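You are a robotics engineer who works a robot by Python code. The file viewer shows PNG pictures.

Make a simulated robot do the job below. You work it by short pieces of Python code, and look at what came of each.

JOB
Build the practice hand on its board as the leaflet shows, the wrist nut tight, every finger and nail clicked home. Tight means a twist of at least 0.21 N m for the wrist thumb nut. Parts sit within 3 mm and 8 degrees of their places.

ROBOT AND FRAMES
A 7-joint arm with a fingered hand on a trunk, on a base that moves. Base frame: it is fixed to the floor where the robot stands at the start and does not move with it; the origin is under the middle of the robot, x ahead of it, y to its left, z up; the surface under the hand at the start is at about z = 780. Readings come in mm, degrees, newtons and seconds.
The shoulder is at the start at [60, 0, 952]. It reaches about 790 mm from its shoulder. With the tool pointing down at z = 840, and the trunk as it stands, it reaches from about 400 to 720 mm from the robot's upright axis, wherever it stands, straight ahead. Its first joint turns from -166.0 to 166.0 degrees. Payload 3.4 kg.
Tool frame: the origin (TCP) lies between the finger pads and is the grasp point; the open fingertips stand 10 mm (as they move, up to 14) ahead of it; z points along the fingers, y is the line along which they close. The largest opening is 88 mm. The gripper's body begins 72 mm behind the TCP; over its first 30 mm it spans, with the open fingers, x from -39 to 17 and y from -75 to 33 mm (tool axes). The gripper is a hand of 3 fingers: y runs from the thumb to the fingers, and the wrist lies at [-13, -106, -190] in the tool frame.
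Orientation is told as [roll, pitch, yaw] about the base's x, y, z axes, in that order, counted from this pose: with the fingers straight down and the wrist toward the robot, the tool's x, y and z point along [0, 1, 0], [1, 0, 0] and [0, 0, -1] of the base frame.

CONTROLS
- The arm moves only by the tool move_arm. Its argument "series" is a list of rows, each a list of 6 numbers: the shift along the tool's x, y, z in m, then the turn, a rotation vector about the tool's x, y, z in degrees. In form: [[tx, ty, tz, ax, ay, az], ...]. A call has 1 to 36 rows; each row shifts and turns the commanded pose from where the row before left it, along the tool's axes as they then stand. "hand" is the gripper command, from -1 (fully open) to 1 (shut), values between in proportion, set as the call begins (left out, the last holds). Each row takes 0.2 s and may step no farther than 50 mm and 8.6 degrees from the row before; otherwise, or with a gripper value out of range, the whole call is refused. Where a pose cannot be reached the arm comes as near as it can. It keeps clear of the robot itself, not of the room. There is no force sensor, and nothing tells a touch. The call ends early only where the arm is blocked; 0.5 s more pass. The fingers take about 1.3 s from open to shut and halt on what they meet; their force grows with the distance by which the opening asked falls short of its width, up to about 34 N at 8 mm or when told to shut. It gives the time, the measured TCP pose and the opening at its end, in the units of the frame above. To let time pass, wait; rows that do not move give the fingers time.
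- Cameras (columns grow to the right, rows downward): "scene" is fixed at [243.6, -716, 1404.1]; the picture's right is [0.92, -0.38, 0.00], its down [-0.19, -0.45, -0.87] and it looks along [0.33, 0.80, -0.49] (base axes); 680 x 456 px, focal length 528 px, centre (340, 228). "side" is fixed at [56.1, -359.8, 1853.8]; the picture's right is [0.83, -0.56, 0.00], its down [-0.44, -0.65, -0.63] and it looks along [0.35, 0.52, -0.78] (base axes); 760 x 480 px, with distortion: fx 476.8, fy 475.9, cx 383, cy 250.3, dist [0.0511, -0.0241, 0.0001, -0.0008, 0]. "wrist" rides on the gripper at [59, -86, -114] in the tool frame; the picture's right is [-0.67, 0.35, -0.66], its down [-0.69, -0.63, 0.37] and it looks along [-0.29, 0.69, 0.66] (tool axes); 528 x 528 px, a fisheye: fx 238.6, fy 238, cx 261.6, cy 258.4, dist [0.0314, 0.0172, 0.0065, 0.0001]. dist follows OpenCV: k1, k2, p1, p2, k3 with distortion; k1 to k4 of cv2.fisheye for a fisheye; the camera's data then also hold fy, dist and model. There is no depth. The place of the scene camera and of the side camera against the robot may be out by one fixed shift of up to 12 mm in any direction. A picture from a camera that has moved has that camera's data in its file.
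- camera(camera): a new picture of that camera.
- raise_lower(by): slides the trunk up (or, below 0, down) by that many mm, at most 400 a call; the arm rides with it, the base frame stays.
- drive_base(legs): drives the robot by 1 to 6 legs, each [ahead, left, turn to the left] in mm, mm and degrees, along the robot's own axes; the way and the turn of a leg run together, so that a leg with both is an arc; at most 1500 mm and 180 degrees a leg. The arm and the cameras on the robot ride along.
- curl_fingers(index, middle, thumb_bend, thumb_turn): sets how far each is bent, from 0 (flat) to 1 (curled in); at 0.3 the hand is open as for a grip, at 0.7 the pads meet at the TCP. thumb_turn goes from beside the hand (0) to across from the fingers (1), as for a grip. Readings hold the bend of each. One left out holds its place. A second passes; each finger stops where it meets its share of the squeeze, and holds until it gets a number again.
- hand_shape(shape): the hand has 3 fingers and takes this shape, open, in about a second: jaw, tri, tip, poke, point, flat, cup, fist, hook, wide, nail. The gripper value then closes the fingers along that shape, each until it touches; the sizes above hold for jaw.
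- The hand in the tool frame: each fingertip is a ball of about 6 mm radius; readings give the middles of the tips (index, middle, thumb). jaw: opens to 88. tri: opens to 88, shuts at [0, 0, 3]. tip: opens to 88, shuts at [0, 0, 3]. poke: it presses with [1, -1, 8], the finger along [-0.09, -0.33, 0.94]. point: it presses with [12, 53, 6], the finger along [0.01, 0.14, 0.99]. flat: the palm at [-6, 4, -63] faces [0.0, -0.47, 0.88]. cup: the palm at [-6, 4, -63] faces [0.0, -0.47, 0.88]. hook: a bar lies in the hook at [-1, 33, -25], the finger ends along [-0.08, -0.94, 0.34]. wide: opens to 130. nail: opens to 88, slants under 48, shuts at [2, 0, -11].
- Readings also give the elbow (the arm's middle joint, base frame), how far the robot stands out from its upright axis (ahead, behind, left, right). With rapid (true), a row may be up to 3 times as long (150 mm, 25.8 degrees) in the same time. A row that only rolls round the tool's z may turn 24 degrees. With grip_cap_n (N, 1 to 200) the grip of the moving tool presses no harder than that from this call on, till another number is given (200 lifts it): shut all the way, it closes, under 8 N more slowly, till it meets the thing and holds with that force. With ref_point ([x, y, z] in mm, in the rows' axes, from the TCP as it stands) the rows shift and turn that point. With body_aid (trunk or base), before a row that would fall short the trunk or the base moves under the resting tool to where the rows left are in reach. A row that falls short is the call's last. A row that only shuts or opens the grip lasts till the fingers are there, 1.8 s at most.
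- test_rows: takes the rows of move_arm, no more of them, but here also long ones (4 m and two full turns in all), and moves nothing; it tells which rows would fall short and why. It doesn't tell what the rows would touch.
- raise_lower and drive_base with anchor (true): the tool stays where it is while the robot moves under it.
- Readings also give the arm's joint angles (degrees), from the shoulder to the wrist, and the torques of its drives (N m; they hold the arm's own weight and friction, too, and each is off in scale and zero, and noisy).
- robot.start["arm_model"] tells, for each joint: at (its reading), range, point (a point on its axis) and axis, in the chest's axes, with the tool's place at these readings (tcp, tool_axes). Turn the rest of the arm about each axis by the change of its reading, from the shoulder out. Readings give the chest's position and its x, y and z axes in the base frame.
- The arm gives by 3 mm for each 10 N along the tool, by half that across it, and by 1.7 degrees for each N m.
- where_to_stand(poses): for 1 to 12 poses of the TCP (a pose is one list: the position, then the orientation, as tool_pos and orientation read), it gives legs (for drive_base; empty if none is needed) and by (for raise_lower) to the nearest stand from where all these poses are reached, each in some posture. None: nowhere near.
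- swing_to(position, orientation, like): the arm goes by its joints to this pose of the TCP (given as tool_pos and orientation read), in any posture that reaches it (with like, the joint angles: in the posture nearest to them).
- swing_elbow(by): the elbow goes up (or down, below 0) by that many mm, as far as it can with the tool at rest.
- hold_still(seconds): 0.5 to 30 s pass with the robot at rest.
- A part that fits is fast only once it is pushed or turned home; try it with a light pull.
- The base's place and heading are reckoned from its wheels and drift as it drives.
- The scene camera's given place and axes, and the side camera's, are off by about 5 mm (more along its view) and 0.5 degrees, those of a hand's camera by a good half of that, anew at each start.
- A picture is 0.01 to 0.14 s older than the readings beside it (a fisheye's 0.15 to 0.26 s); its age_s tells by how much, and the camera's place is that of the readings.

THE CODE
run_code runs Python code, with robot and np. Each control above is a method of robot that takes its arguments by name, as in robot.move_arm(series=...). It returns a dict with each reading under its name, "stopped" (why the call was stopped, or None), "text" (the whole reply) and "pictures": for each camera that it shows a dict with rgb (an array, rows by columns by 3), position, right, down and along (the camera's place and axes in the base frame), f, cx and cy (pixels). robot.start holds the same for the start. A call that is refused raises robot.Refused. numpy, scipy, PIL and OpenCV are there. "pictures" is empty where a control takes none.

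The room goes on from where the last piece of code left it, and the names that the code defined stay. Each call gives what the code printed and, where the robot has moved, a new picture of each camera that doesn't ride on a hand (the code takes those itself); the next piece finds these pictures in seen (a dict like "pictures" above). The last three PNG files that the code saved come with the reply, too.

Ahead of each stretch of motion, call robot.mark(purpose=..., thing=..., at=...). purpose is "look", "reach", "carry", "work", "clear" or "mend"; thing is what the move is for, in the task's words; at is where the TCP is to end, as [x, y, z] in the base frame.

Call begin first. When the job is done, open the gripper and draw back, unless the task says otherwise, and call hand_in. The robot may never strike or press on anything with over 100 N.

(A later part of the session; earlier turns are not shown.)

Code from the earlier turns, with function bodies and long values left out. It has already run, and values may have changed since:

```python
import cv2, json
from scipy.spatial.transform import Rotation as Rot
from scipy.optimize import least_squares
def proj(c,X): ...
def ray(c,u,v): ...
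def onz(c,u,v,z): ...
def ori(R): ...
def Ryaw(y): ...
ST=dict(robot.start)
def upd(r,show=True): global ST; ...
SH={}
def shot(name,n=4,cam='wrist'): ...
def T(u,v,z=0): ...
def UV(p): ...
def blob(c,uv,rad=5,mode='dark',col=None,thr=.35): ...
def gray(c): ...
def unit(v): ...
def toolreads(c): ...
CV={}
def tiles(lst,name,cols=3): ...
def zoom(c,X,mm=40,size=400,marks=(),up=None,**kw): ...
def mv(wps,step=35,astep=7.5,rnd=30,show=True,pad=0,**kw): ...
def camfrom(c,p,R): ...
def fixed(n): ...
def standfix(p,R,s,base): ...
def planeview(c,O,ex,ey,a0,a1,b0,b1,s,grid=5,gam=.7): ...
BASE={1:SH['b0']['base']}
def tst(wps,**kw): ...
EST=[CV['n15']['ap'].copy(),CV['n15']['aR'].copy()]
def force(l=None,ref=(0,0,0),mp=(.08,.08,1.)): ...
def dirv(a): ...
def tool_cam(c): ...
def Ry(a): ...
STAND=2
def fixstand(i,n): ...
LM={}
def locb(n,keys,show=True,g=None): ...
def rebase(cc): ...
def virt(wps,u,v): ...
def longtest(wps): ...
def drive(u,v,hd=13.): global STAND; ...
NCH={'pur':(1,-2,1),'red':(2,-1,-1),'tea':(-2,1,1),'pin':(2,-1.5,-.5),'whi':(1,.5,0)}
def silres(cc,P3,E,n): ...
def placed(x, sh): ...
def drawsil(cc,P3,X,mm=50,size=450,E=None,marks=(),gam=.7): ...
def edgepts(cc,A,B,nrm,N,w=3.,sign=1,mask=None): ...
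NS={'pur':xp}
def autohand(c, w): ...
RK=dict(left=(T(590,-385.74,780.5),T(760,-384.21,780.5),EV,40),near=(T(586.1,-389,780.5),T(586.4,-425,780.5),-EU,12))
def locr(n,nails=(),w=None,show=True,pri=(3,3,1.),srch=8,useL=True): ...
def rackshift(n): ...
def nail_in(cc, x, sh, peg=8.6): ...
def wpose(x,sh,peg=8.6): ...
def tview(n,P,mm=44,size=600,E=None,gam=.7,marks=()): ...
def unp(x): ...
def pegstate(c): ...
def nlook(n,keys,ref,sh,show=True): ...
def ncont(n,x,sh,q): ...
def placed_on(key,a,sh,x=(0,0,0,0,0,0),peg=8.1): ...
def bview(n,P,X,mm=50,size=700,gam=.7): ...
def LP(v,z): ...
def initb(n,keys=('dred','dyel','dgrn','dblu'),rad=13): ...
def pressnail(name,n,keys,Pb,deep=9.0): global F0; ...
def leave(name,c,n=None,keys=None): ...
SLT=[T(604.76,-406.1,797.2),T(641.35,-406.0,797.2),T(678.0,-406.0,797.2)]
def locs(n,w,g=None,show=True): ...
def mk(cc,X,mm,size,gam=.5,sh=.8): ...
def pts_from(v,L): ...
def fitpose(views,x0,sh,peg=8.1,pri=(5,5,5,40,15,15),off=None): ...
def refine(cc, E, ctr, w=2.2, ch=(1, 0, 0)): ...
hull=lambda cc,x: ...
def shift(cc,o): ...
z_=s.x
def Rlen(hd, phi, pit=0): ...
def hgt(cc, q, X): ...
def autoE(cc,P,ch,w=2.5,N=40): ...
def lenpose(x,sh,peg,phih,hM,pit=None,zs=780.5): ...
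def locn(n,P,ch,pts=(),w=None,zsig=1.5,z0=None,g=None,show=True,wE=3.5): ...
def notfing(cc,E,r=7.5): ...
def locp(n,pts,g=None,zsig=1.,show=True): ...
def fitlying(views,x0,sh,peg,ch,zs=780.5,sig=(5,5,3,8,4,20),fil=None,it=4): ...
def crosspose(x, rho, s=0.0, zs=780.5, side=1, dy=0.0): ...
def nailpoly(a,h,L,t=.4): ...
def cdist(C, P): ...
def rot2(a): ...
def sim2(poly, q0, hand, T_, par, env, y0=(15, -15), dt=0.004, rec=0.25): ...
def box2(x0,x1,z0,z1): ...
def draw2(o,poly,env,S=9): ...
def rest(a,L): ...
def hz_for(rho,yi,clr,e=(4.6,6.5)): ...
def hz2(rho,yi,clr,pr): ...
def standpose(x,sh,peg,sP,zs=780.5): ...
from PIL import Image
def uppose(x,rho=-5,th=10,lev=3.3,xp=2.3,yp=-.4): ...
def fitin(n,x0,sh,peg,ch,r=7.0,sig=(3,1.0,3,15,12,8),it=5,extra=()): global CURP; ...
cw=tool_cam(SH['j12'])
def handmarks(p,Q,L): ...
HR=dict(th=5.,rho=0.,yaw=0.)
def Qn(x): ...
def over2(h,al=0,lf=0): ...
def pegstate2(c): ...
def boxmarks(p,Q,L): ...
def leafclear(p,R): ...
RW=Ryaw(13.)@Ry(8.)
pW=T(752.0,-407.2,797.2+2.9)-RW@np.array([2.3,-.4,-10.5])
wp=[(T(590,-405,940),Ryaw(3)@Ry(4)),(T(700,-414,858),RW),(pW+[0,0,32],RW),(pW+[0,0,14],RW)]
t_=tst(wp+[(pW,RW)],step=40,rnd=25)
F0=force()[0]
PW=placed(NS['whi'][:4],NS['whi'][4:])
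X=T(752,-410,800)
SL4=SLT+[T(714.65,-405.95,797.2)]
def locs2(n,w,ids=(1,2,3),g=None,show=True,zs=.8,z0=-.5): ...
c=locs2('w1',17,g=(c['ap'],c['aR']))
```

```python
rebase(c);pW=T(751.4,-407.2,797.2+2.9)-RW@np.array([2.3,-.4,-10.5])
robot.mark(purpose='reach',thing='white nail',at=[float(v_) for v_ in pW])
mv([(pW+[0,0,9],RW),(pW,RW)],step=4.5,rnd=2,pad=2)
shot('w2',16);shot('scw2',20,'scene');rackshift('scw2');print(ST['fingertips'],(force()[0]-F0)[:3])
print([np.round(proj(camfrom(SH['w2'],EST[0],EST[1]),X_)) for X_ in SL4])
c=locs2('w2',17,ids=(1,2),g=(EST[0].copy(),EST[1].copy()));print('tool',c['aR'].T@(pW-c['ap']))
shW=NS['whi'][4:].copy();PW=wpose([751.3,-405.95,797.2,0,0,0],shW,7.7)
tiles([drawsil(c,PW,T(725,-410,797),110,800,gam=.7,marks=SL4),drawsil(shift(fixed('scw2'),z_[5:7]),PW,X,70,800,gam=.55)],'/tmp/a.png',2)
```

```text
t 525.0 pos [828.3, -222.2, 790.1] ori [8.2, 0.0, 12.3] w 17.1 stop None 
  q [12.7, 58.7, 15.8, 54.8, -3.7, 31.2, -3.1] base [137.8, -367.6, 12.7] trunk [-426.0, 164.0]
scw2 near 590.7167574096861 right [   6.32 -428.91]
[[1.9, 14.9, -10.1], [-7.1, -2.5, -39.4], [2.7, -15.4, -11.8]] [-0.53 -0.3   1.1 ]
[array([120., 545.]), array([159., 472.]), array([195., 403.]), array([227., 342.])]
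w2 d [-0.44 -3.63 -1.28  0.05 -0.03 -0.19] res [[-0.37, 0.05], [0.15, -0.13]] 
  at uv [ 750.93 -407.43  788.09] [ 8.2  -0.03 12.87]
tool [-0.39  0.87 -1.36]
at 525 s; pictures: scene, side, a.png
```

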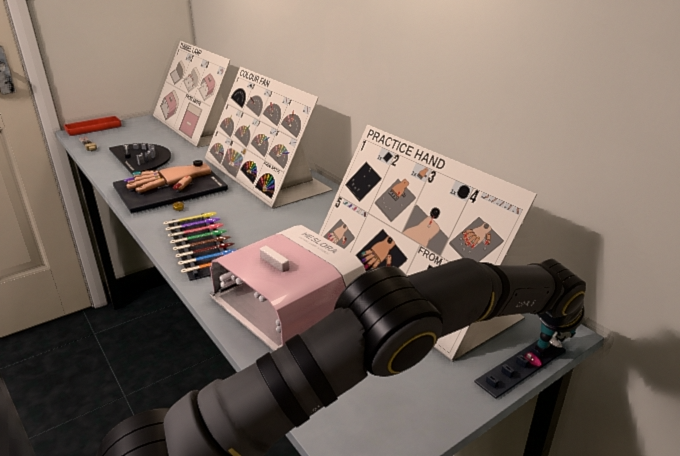

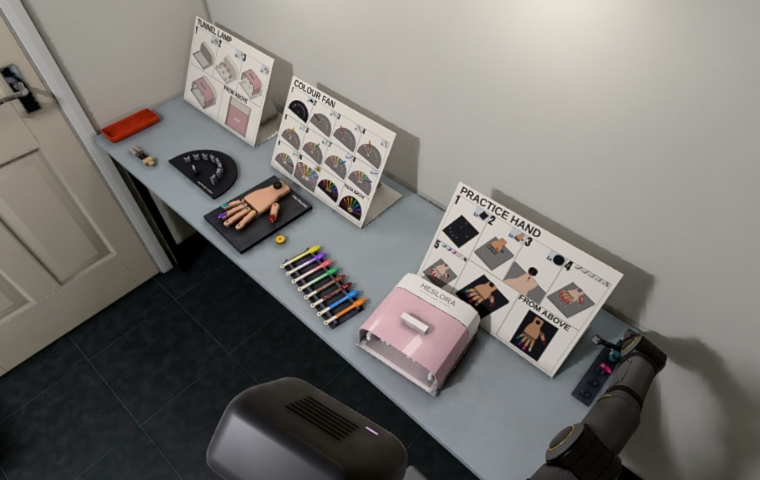

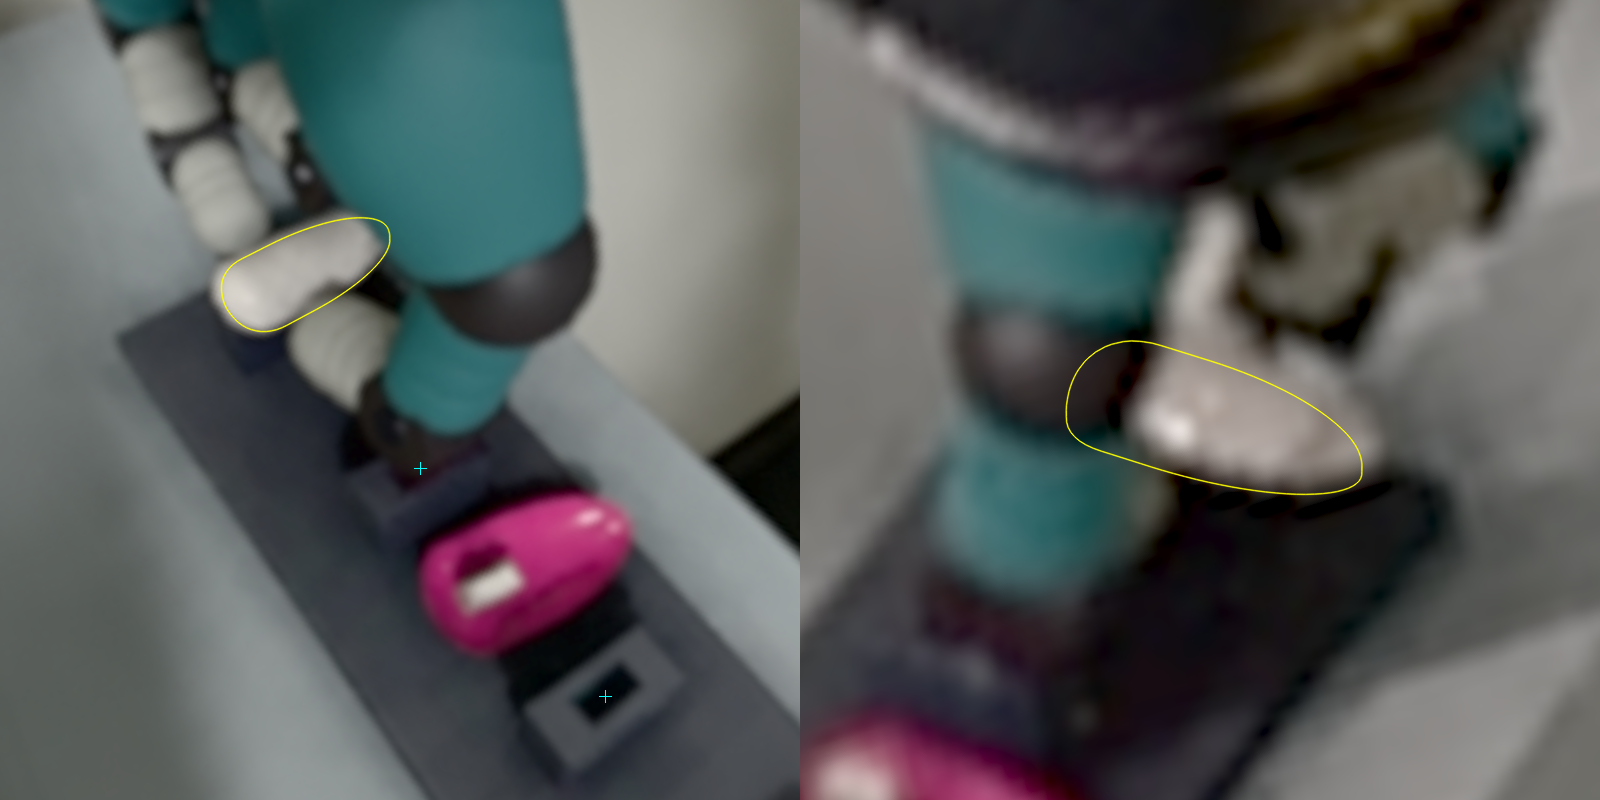

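```python
rebase(c);mv([(pW+[0,0,.1],RW)],step=3,pad=1)
robot.mark(purpose='carry',thing='white nail',at=[float(v_) for v_ in LM['syel'][1]])
upd(robot.move_arm(series=[[0.]*6],hand=1,grip_cap_n=5));print(ST['fingertips'],(force()[0]-F0)[:3])
shot('w3',16);shot('scw3',20,'scene');rackshift('scw3')
c=locs2('w3',8,ids=(1,2),g=(EST[0].copy(),EST[1].copy()));print('tool',c['aR'].T@(pW-c['ap']))
tiles([drawsil(c,PW,T(748,-408,797),60,800,gam=.9,marks=SL4),drawsil(shift(fixed('scw3'),z_[5:7]),PW,X,70,800,gam=.55)],'/tmp/a.png',2)
```

```text
t 525.6 pos [830.3, -223.0, 789.9] ori [8.2, 0.0, 12.3] w 17.1 stop None 
  q [12.7, 59.0, 15.8, 53.9, -3.7, 31.8, -3.2] base [137.8, -367.6, 12.7] trunk [-426.0, 164.0]
t 526.9 pos [828.9, -221.7, 789.8] ori [8.2, 0.0, 12.3] w 7.6 stop None 
  q [12.7, 59.0, 15.8, 53.8, -3.7, 31.8, -3.2] base [137.8, -367.6, 12.7] trunk [-426.0, 164.0]
[[3.2, 8.5, -11.4], [-8.3, -3.0, -45.0], [2.4, -13.1, -12.8]] [-1.41 -0.15  0.32]
scw3 near 590.1509784162029 right [   9.78 -429.1 ]
w3 d [-1.23 -4.6  -0.81 -0.03 -0.07 -0.46] res [[0.23, 0.03], [-0.08, 0.04]] 
  at uv [ 752.7  -409.16  789.3 ] [ 8.16 -0.03 12.64]
tool [ 1.14 -0.91  0.08]
at 527 s; pictures: scene, side, a.png
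```

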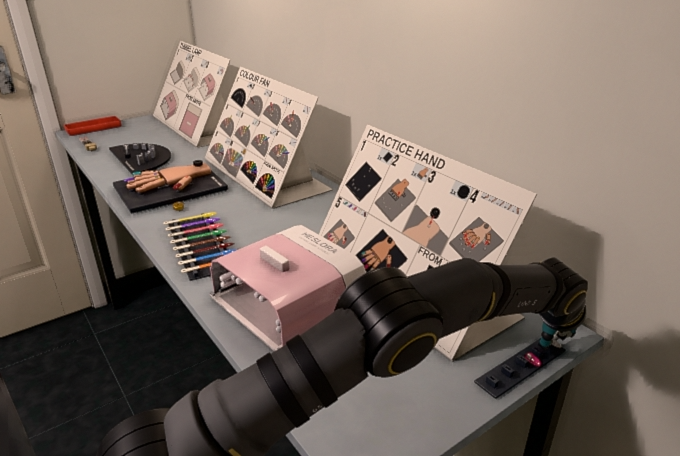

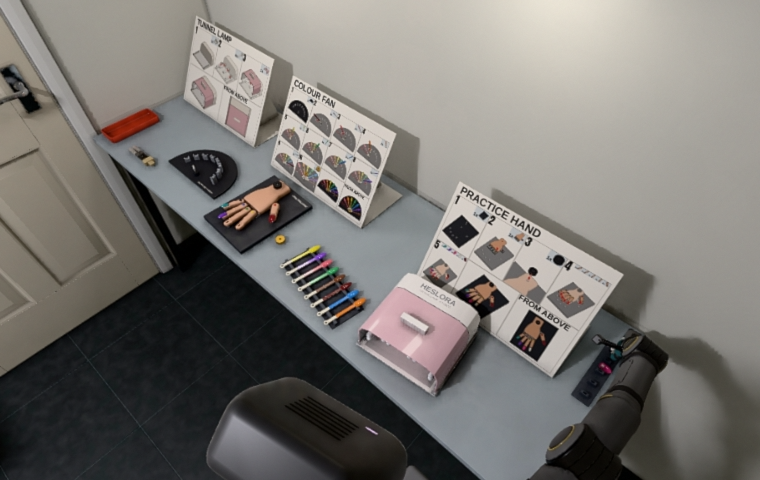

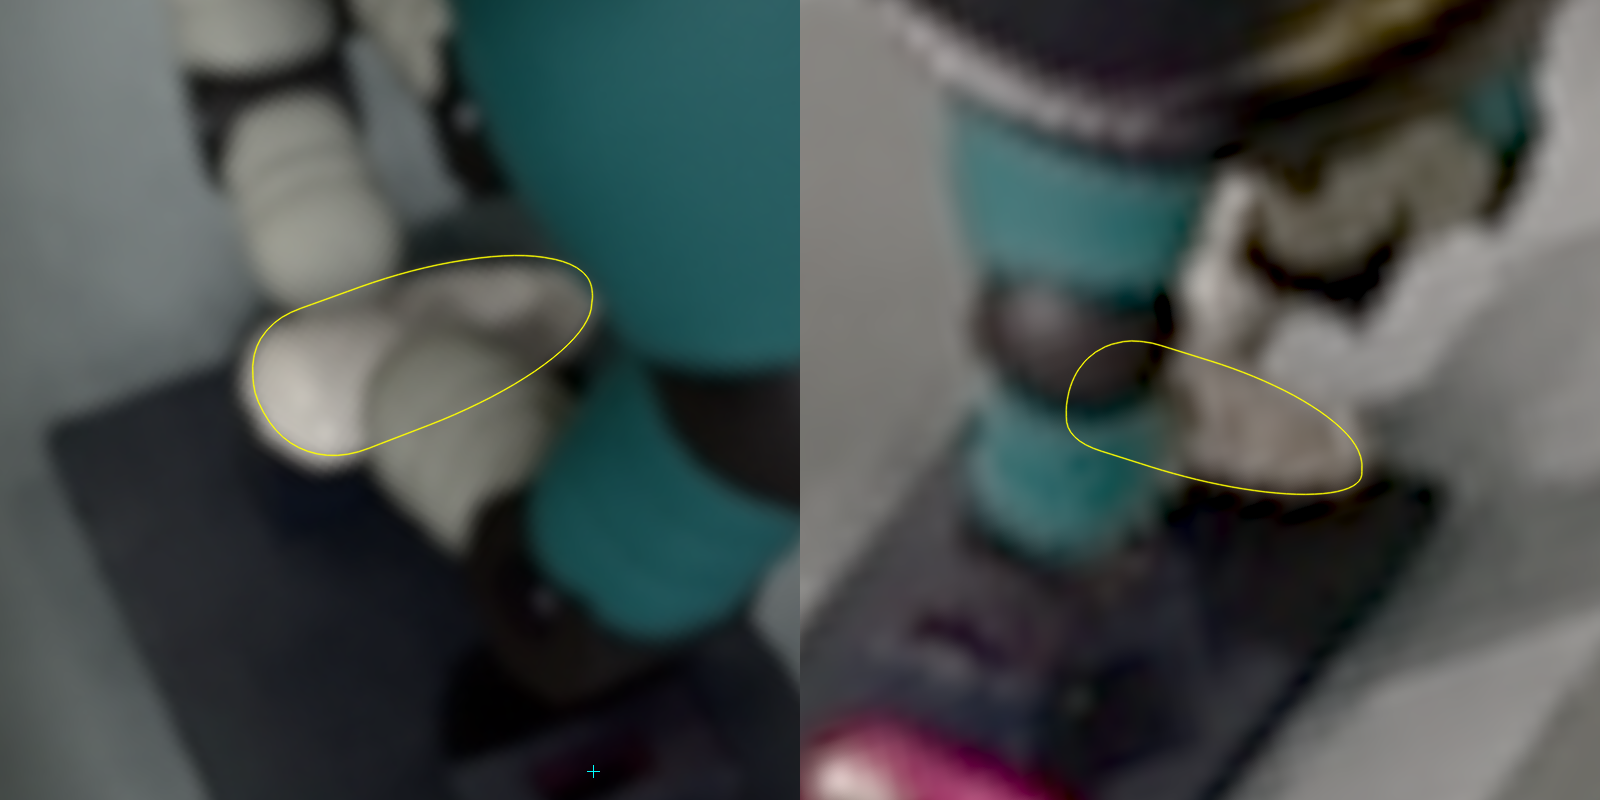

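```python
p_=EST[0].copy()
mv([(p_+[0,0,1.5],RW),(p_+[0,0,4],RW),(p_+[0,0,8],RW)],step=1.8,rnd=0,pad=2)
shot('w4',20);shot('scw4',20,'scene');shot('sdw4',20,'side');rackshift('scw4');print(ST['fingertips'],(force()[0]-F0)[:3])
c=locs2('w4',6,ids=(1,2),g=(EST[0].copy(),EST[1].copy()))
print(NCH['whi'])
shW2=shW.copy();shW2[2]=4.2
Pw=nail_in(cw,[4.3,-2,-6,-6,7,0],shW2,7.9)
tiles([tview('w3',Pw,mm=50,size=600,gam=.8),tview('w4',Pw,mm=50,size=600,gam=.8),drawsil(shift(fixed('scw4'),z_[5:7]),nail_in(c,[4.3,-2,-6,-6,7,0],shW2,7.9),X,70,600,gam=.55)],'/tmp/a.png',3)
```

```text
t 528.7 pos [829.3, -222.2, 797.5] ori [8.2, 0.0, 12.3] w 4.8 stop None 
  q [12.6, 58.2, 15.8, 53.8, -3.7, 32.7, -3.0] base [137.8, -367.6, 12.7] trunk [-426.0, 164.0]
scw4 near 590.3284909779169 right [  10.91 -429.17]
[[2.5, 7.7, -10.3], [-7.9, -1.7, -47.6], [2.0, -11.3, -12.6]] [-0.91 -0.26  1.26]
w4 d [-0.47 -4.5  -0.71  0.   -0.05 -0.45] res [[0.08, 0.05], [-0.07, -0.05]] 
  at uv [ 752.23 -409.05  797.53] [ 8.19 -0.07 12.63]
(1, 0.5, 0)
at 529 s; pictures: scene, side, a.png
```

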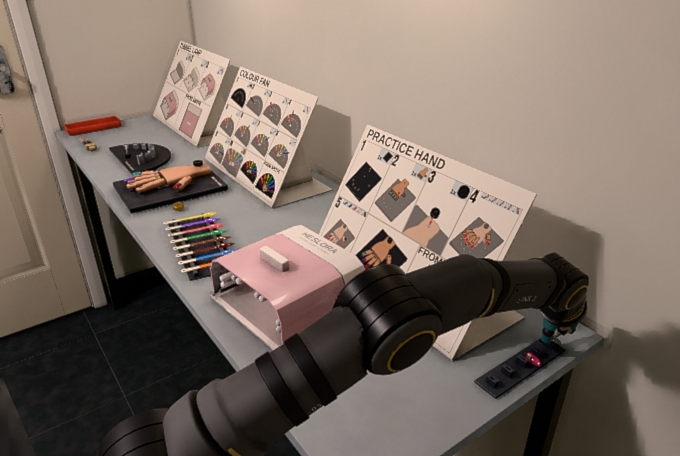

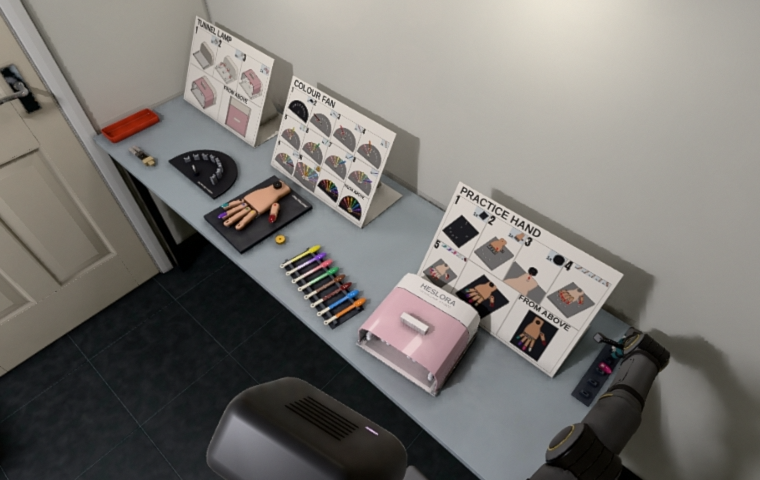

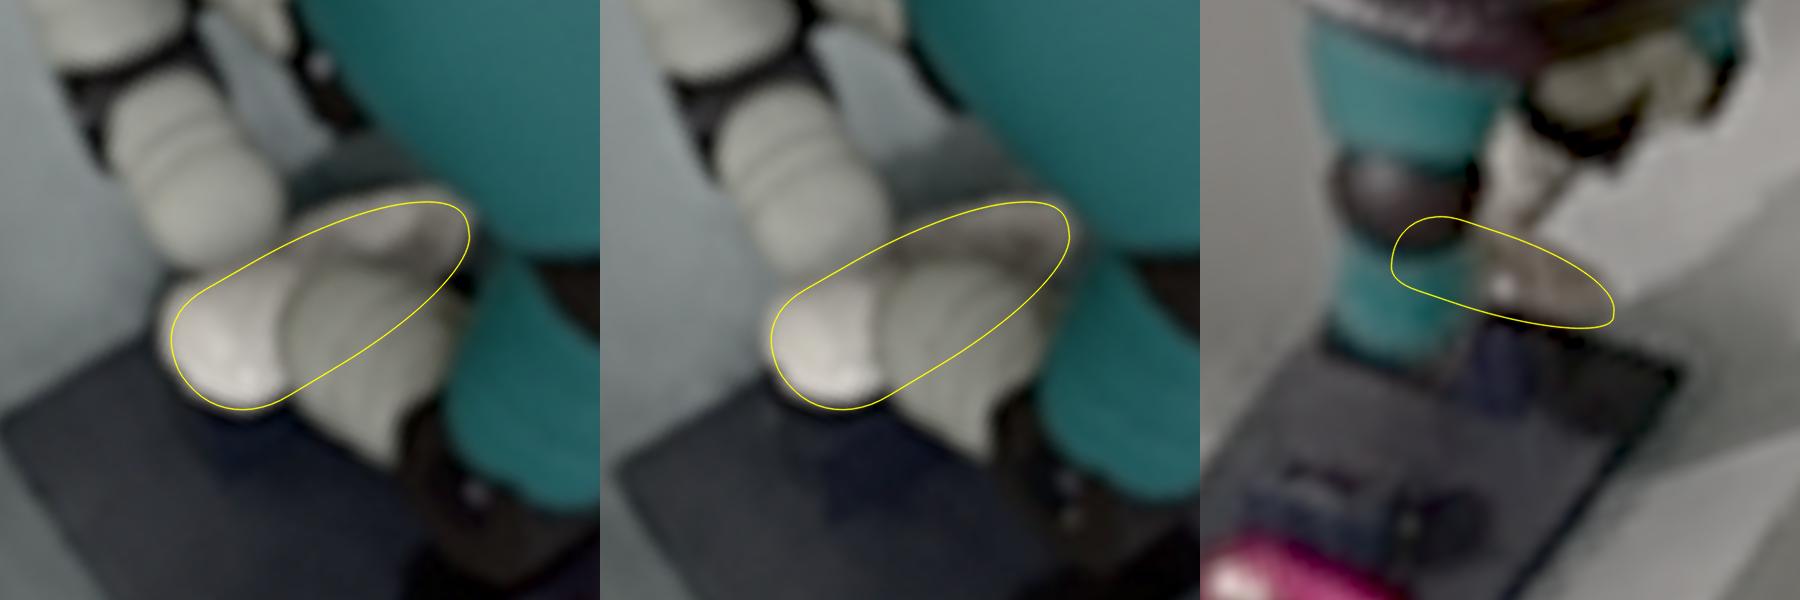

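```python
c3=CV['w3'];print('on post, tool',c3['aR'].T@(T(751.3,-405.95,797.2)-c3['ap']))
def fview(n,mm=44,size=600):
    return zoom(tool_cam(SH[n]),np.array([0,0,-6.]),mm,size,up=(0,0,-1),gam=.8,sharp=.7)
A_=fview('j12');B_=fview('w4');C_=fview('w3');D_=fview('h7')
def edges(im): 
    g=cv2.GaussianBlur(im.astype(np.float32).mean(2),(0,0),4);return np.hypot(*np.gradient(g))
def shiftof(a,b,box):
    x0,y0,x1,y1=box;ea,eb=edges(a),edges(b);r=cv2.matchTemplate(eb[max(y0-30,0):y1+30,max(x0-30,0):x1+30],ea[y0:y1,x0:x1],cv2.TM_CCOEFF_NORMED);_,m,_,l=cv2.minMaxLoc(r);return l[0]-min(30,x0),l[1]-min(30,y0),round(m,2)
for nm,B in(('w4',B_),('w3',C_),('h7',D_)):
    print(nm,'index',shiftof(A_['im'],B['im'],(50,35,260,190)),'thumb knuckle',shiftof(A_['im'],B['im'],(395,400,560,565)),'thumb ball',shiftof(A_['im'],B['im'],(290,370,420,480)))
for X_ in([3,7,-10.5],[2,-12,-11.5],[2,-29,-14]): print(X_,proj(A_,np.array(X_)+[0,1.,0])-proj(A_,np.array(X_,float)),proj(A_,np.array(X_)+[0,0,1.])-proj(A_,np.array(X_,float)))
tiles([A_['im'],B_['im'],np.dstack([A_['im'].mean(2),B_['im'].mean(2),B_['im'].mean(2)]).astype(np.uint8)],'/tmp/a.png',3)
```

```text
on post, tool [ 4.29 -1.42 -7.37]
w4 index (8, -8, 0.93) thumb knuckle (-6, -13, 0.89) thumb ball (-6, -9, 0.94)
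w3 index (-4, -21, 0.89) thumb knuckle (1, -1, 0.86) thumb ball (2, 0, 0.93)
h7 index (3, -6, 0.89) thumb knuckle (-14, -26, 0.76) thumb ball (-17, -18, 0.91)
[3, 7, -10.5] [-7.19 -8.  ] [0.41 9.68]
[2, -12, -11.5] [-8.39 -9.22] [-0.37  9.68]
[2, -29, -14] [ -9.8  -10.65] [-1.28  9.73]
at 529 s; pictures: a.png
```

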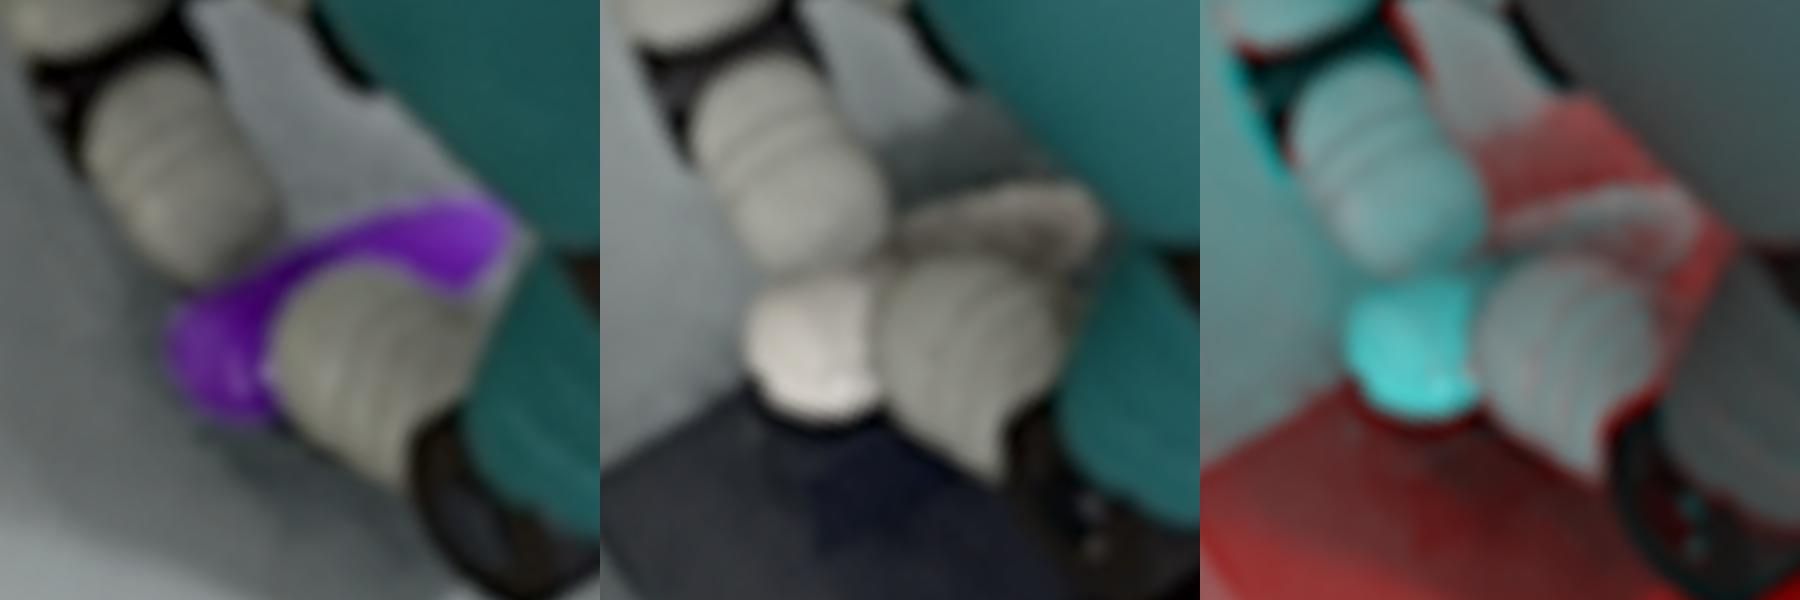

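```python
xin=np.array([4.0,-1.7,-6.3,-7,6.5,0.]);PG=xin[:3].copy();Pn=nail_in(cw,xin,shW2,7.9);KS,AS='syel',204.;HR.update(th=6.,rho=0.,yaw=0.)
rebase(c);P0=EST[0].copy()
wp=[(P0+[0,0,22],RW),(T(700,-414,862),RW),(T(590,-400,945),Ryaw(-5)@Ry(4)),(T(515,-345,965),Ryaw(-35))]
pB,RB=over2(17)
for a,b in zip([tuple(EST)]+wp,wp): print([leafclear(a[0]+(b[0]-a[0])*t_,b[1])[0] for t_ in(.25,.5,.75,1)])
r=longtest(wp+virt([(T(70+475,430+53,965),-35),(pB+[25,-30,55],Ryaw(-60)),(pB,RB),(pB-[0,0,17],RB)],70,430));assert r['text'].startswith('every')
robot.mark(purpose='carry',thing='white nail',at=[float(v_) for v_ in over2(0)[0]])
mv(wp,step=42,astep=8,rnd=22)
shot('w5',6);shot('scw5',20,'scene');print(ST['fingertips']);assert ST['width']>3
tiles([tview(m,Pn,mm=44,size=500) for m in ['w4','w5']]+[drawsil(shift(fixed('scw5'),z_[5:7]),nail_in({'ap':EST[0],'aR':EST[1]},xin,shW2,7.9),EST[0]+[0,0,10],70,500)],'/tmp/a.png',3)
```

```text
[np.float64(17.0), np.float64(18.4), np.float64(19.9), np.float64(21.5)]
[np.float64(34.2), np.float64(48.6), np.float64(63.8), np.float64(79.5)]
[np.float64(86.1), np.float64(120.3), np.float64(154.4), np.float64(188.6)]
[np.float64(156.4), np.float64(175.2), np.float64(194.0), np.float64(212.7)]
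every row is in reach

t 531.5 pos [583.0, -212.6, 966.7] ori [0.0, -0.1, -35.1] w 4.2 stop None 
  q [-12.3, 1.5, 8.8, 105.2, -38.9, 64.0, 83.5] base [137.8, -367.6, 12.7] trunk [-426.0, 164.0]
[[3.2, 6.8, -9.5], [-7.9, -1.7, -47.6], [1.5, -9.9, -11.6]]
at 532 s; pictures: scene, side, a.png
```

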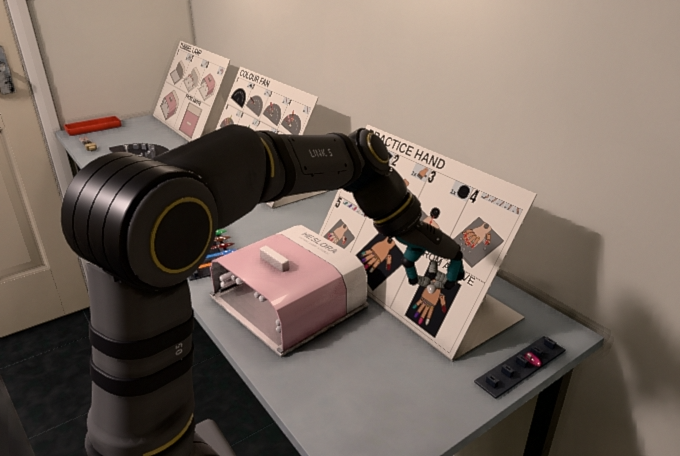

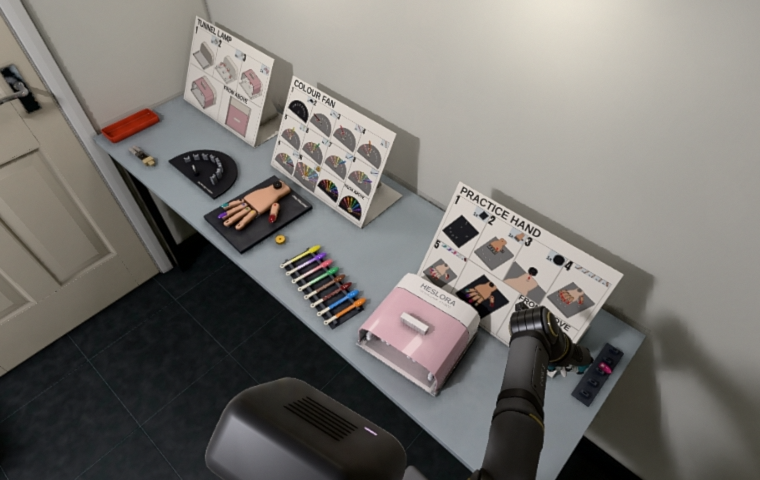

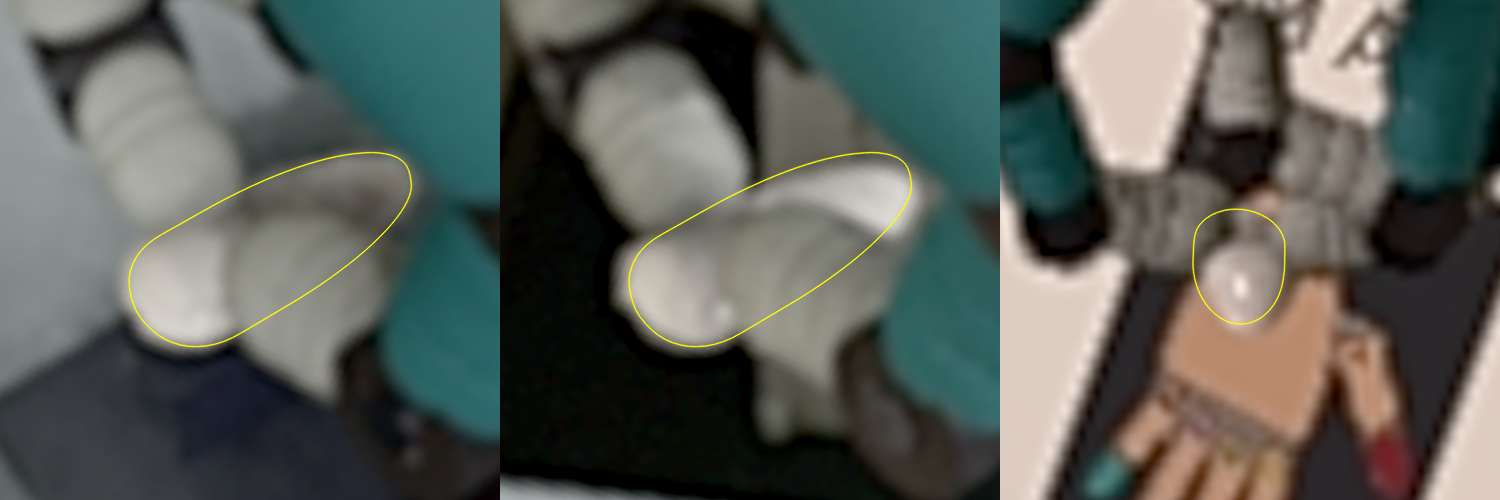

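```python
drive(70,430)
shot('w6',6);assert ST['width']>2.5
wp=[(pB+[25,-30,55],Ryaw(-60)),(pB,RB)]
t_=tst(wp,step=45,astep=8.3,rnd=30);assert t_['text'].startswith('every')
mv(wp,step=45,astep=8.3,rnd=30,pad=2)
shot('w7',16);print(ST['fingertips'])
KL=['dred','dyel','dgrn','dblu','dblk','bolt']
c=locb('w7',KL,g=initb('w7'));fixstand(STAND,'w7');c=locb('w7',KL,g=(c['ap'],c['aR']));F0=force()[0];pegstate2(c)
v=zoom(c,np.array([280,660,820.]),190,900,gam=.8,marks=[LM[q][1] for q in('bolt','dred','sred','dyel','dgrn','dblu','dblk','syel','sgrn','sblu','sblk')]);Image.fromarray(v['im']).save('/tmp/b.png')
tiles([tview(m,Pn,mm=44,size=500,gam=.9) for m in ['w5','w6','w7']],'/tmp/a.png',3)
```

```text
t 536.1 pos [429.7, 595.2, 965.3] ori [0.0, 0.1, -35.4] w 4.2 stop None 
  q [-12.3, 1.6, 8.8, 105.0, -38.8, 64.1, 83.4] base [-16.1, 445.3, 12.2] trunk [-426.0, 164.0]
stand 10 [ 79.76 425.94] 12.988465321654104
7 every row is in reach
fingertips at the last pose, as now bent (base frame): [[234.0, 636.0, 837.0], [217.0, 638.0, 873.0], [227.0, 651.0, 839.0]]
t 539.1 pos [230.2, 641.2, 826.8] ori [6.1, 0.0, -65.9] w 3.6 stop None 
  q [-27.6, 4.0, 27.8, 131.7, -33.2, 72.4, 154.0] base [-16.0, 445.2, 12.2] trunk [-426.0, 164.0]
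[[3.2, 6.8, -9.5], [-7.9, -1.7, -47.6], [3.7, -9.6, -11.2]]
[[-6.0, 2.9, 0.0], [-5.7, 2.7, 0.0], [-5.8, 2.4, 0.0], [-5.9, 2.3, 0.0]]
w7 d [-5.31  1.88 -0.84 -0.07 -0.05  0.21] sd [0.11 0.1  0.3 ] {'dred': (0.02, 0.03), 'dyel': (0.09, -0.0), 'dgrn': (-0.02, 0.08), 'dblu': (-0.01, -0.0), 'dblk': (-0.02, -0.1), 'bolt': (-0.04, 0.01)} 
  at [220.28 635.32 825.51] [  6.11  -0.1  -64.87] vs est [-6.86  0.39 -0.23]
stand 10 [ -6.57 -11.36   1.  ] dz -0.8368679468698019
w7 d [ 0.01 -0.01 -0.84 -0.06 -0.05  0.01] sd [0.11 0.1  0.3 ] {'dred': (0.01, 0.03), 'dyel': (0.09, -0.0), 'dgrn': (-0.02, 0.08), 'dblu': (-0.0, -0.0), 'dblk': (-0.01, -0.1), 'bolt': (-0.06, 0.0)} 
  at [220.29 635.31 825.5 ] [  6.11  -0.09 -64.86] vs est [-6.86  0.38 -0.23]
peg root al 6.13 lf -2.90 h 16.77 | tip al 6.17 lf -3.32 nail yaw,pitch(down),roll [ 1.1 -0.4 -6.9] dF [0. 0. 0.] w 3.6
at 539 s; pictures: scene, side, b.png, a.png
```

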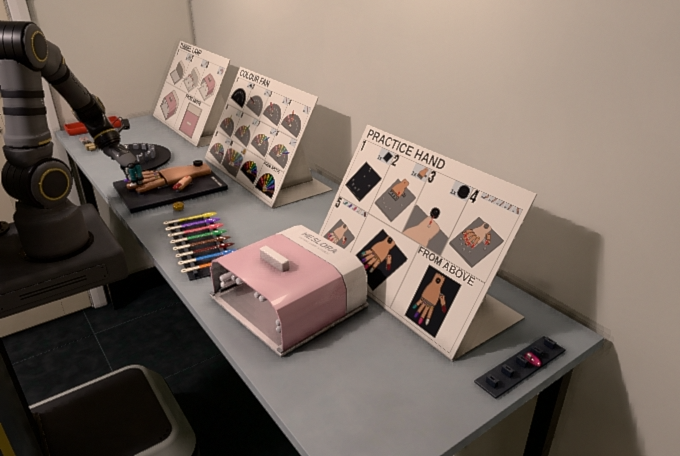

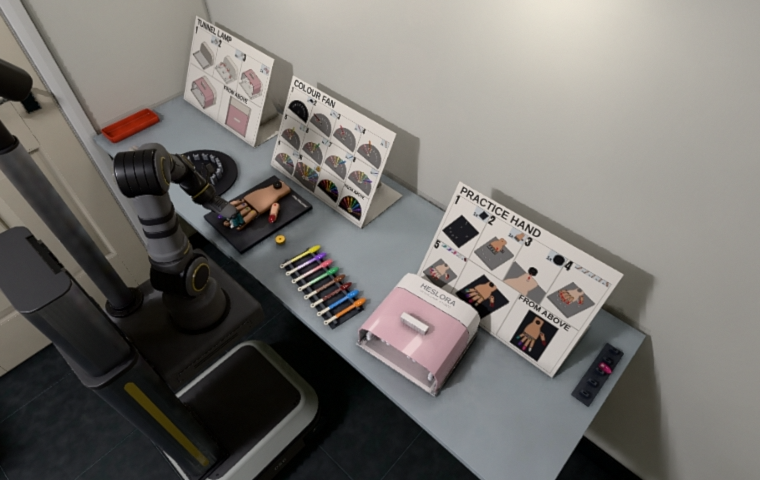

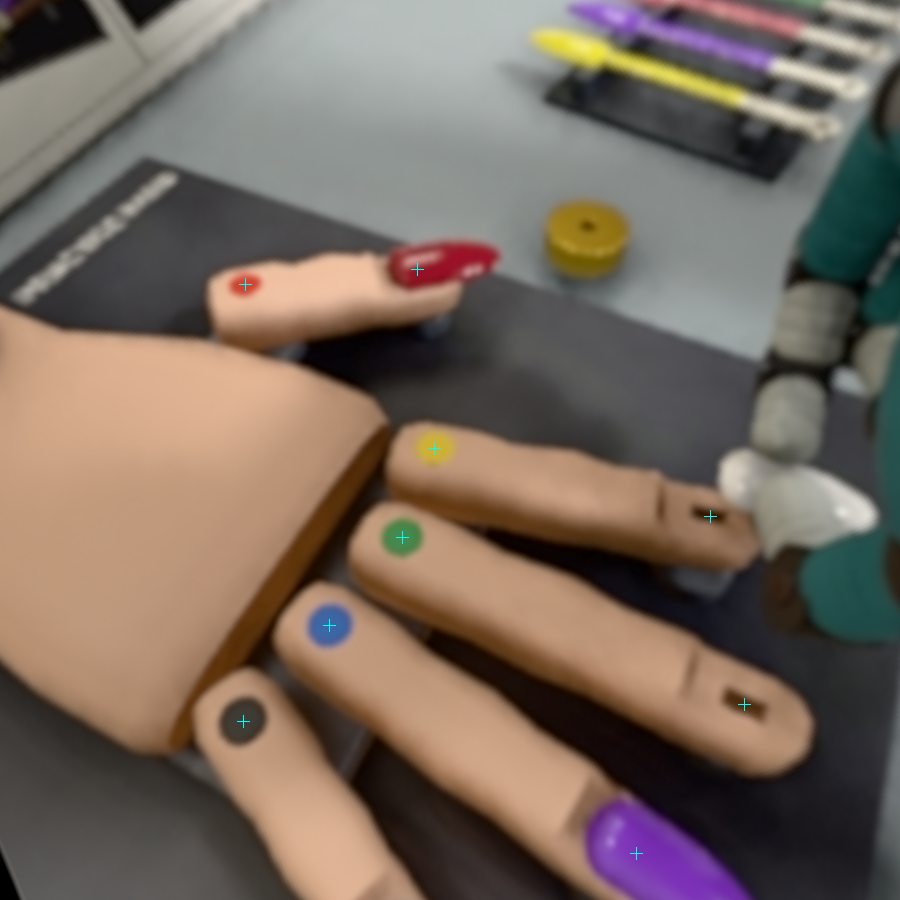

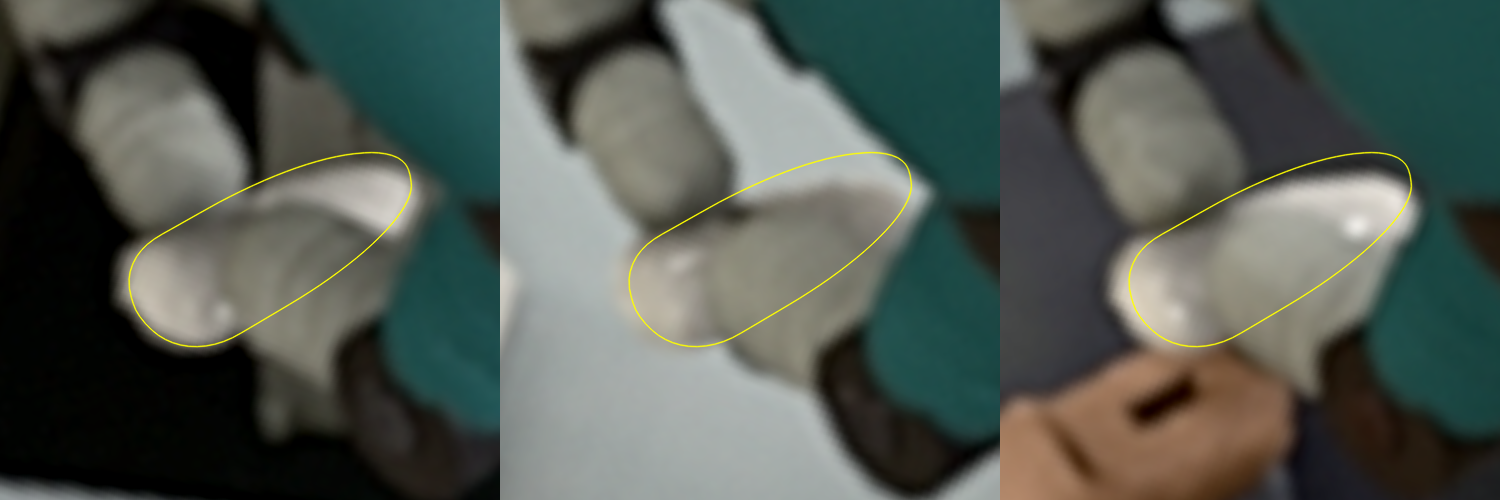

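```python
shot('scw7',30,'scene');shot('sdw7',30,'side')
v7=fview('w7',44,900);v4=fview('w4',44,900)
tiles([v4['im'],v7['im']],'/tmp/a.png',2)
cs=shift(fixed('scw7'),z_[5:7]*0);cd=fixed('sdw7');Pw=nail_in(c,xin,shW2,7.9)
tiles([drawsil(cs,Pw,Pw.mean(0),90,600),drawsil(cd,Pw,Pw.mean(0),90,600)],'/tmp/b.png',2)
```

```text
at 539 s; pictures: a.png, b.png
```

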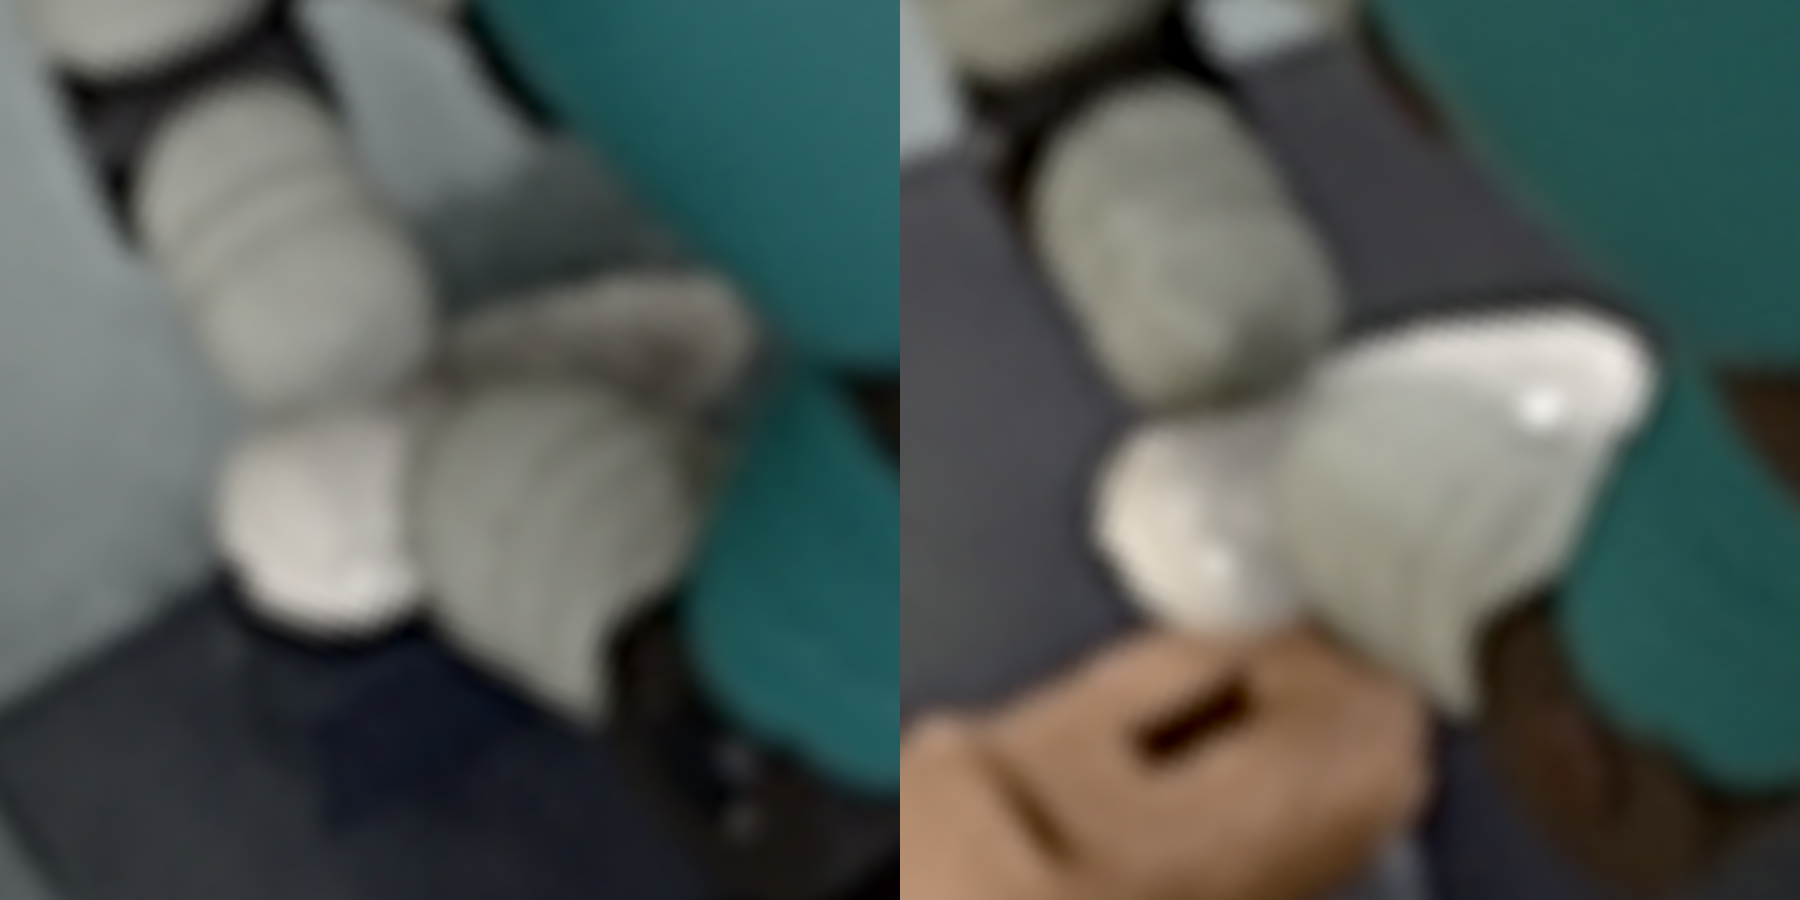

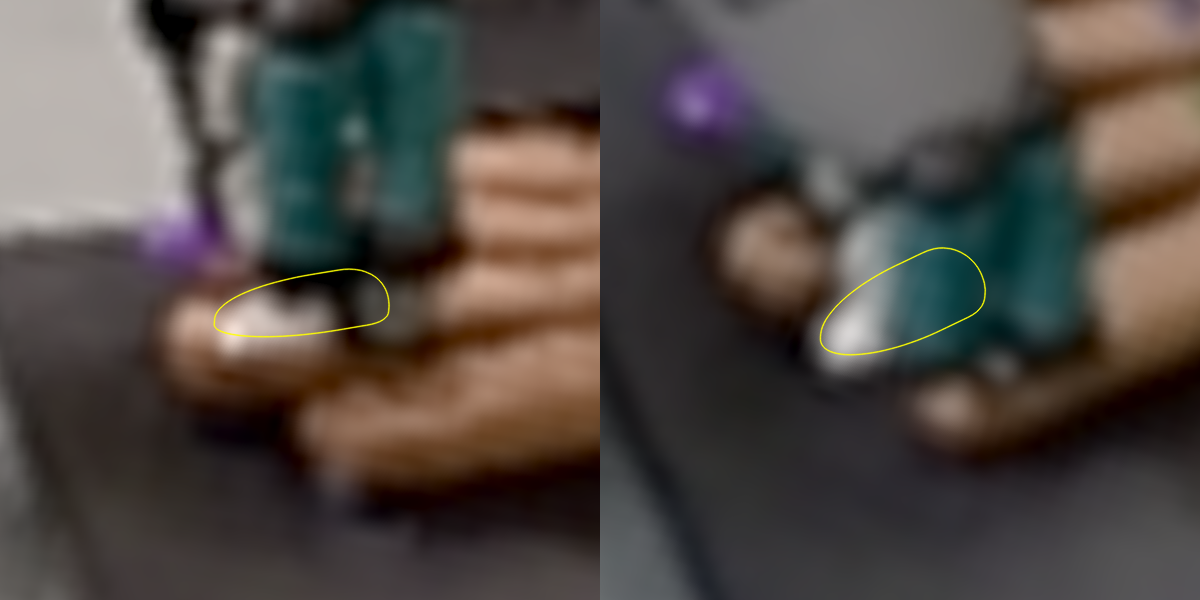

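```python
E7=pts_from(v7,[(195,530),(205,480),(230,440),(210,580),(250,615),(300,638),(350,637),(440,345),(500,322),(580,310),(670,305),(720,322),(752,365),(745,410)])
E4=pts_from(v4,[(215,520),(222,470),(250,435),(232,575),(270,612),(330,632),(390,622),(500,305),(580,283),(660,273),(720,283),(752,325),(745,365)])
for nm,E_,yy in(('w4',E4,-1.7),('w7',E7,-1.2)):
    x0=np.array([4,yy,-6.2,-7,3,0,.4])
    s=least_squares(lambda z:np.r_[(silres(cw,nail_in(cw,z[:6],shW2,7.9),E_,None)-z[6])/.25,(z-x0)/[3,.4,.6,6,6,3,.3]],x0,loss='soft_l1');print(nm,s.x,np.sqrt(np.diag(np.linalg.inv(s.jac.T@s.jac))))
x7=s.x[:6].copy()
B_=fview('w7');print('index',shiftof(A_['im'],B_['im'],(50,35,260,190)),'thumb knuckle',shiftof(A_['im'],B_['im'],(395,400,560,565)),'thumb ball',shiftof(A_['im'],B_['im'],(290,370,420,480)))
Pw=nail_in(c,x7,shW2,7.9);fm=[LM[k_][1]+12*dirv(a_)-[0,0,2] for k_,a_ in(('syel',204),('sgrn',190.5))]+[LM['sblu'][1]+20*dirv(182.2)+[0,0,1]]
tiles([tview('w7',nail_in(cw,x7,shW2,7.9),mm=44,size=600,E=E7,gam=.9),drawsil(cs,Pw,Pw.mean(0),90,600,marks=fm),drawsil(cd,Pw,Pw.mean(0),90,600,marks=fm)],'/tmp/b.png',3)
tiles([planeview(c,LM[KS][1],dirv(AS),dirv(AS+90),-40,16,-14,14,14,grid=2,gam=.9)],'/tmp/a.png',1)
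```

```text
w4 [ 4.42 -1.68 -6.39 -8.59  7.23 -2.67  0.73] [0.24 0.32 0.42 2.94 2.11 1.94 0.24]
w7 [ 5.07 -1.52 -5.83 -9.04  2.5  -5.17  1.12] [0.3  0.42 0.55 3.28 2.54 2.55 0.33]
index (6, -5, 0.86) thumb knuckle (-25, -16, 0.88) thumb ball (-24, -20, 0.9)
at 539 s; pictures: b.png, a.png
```

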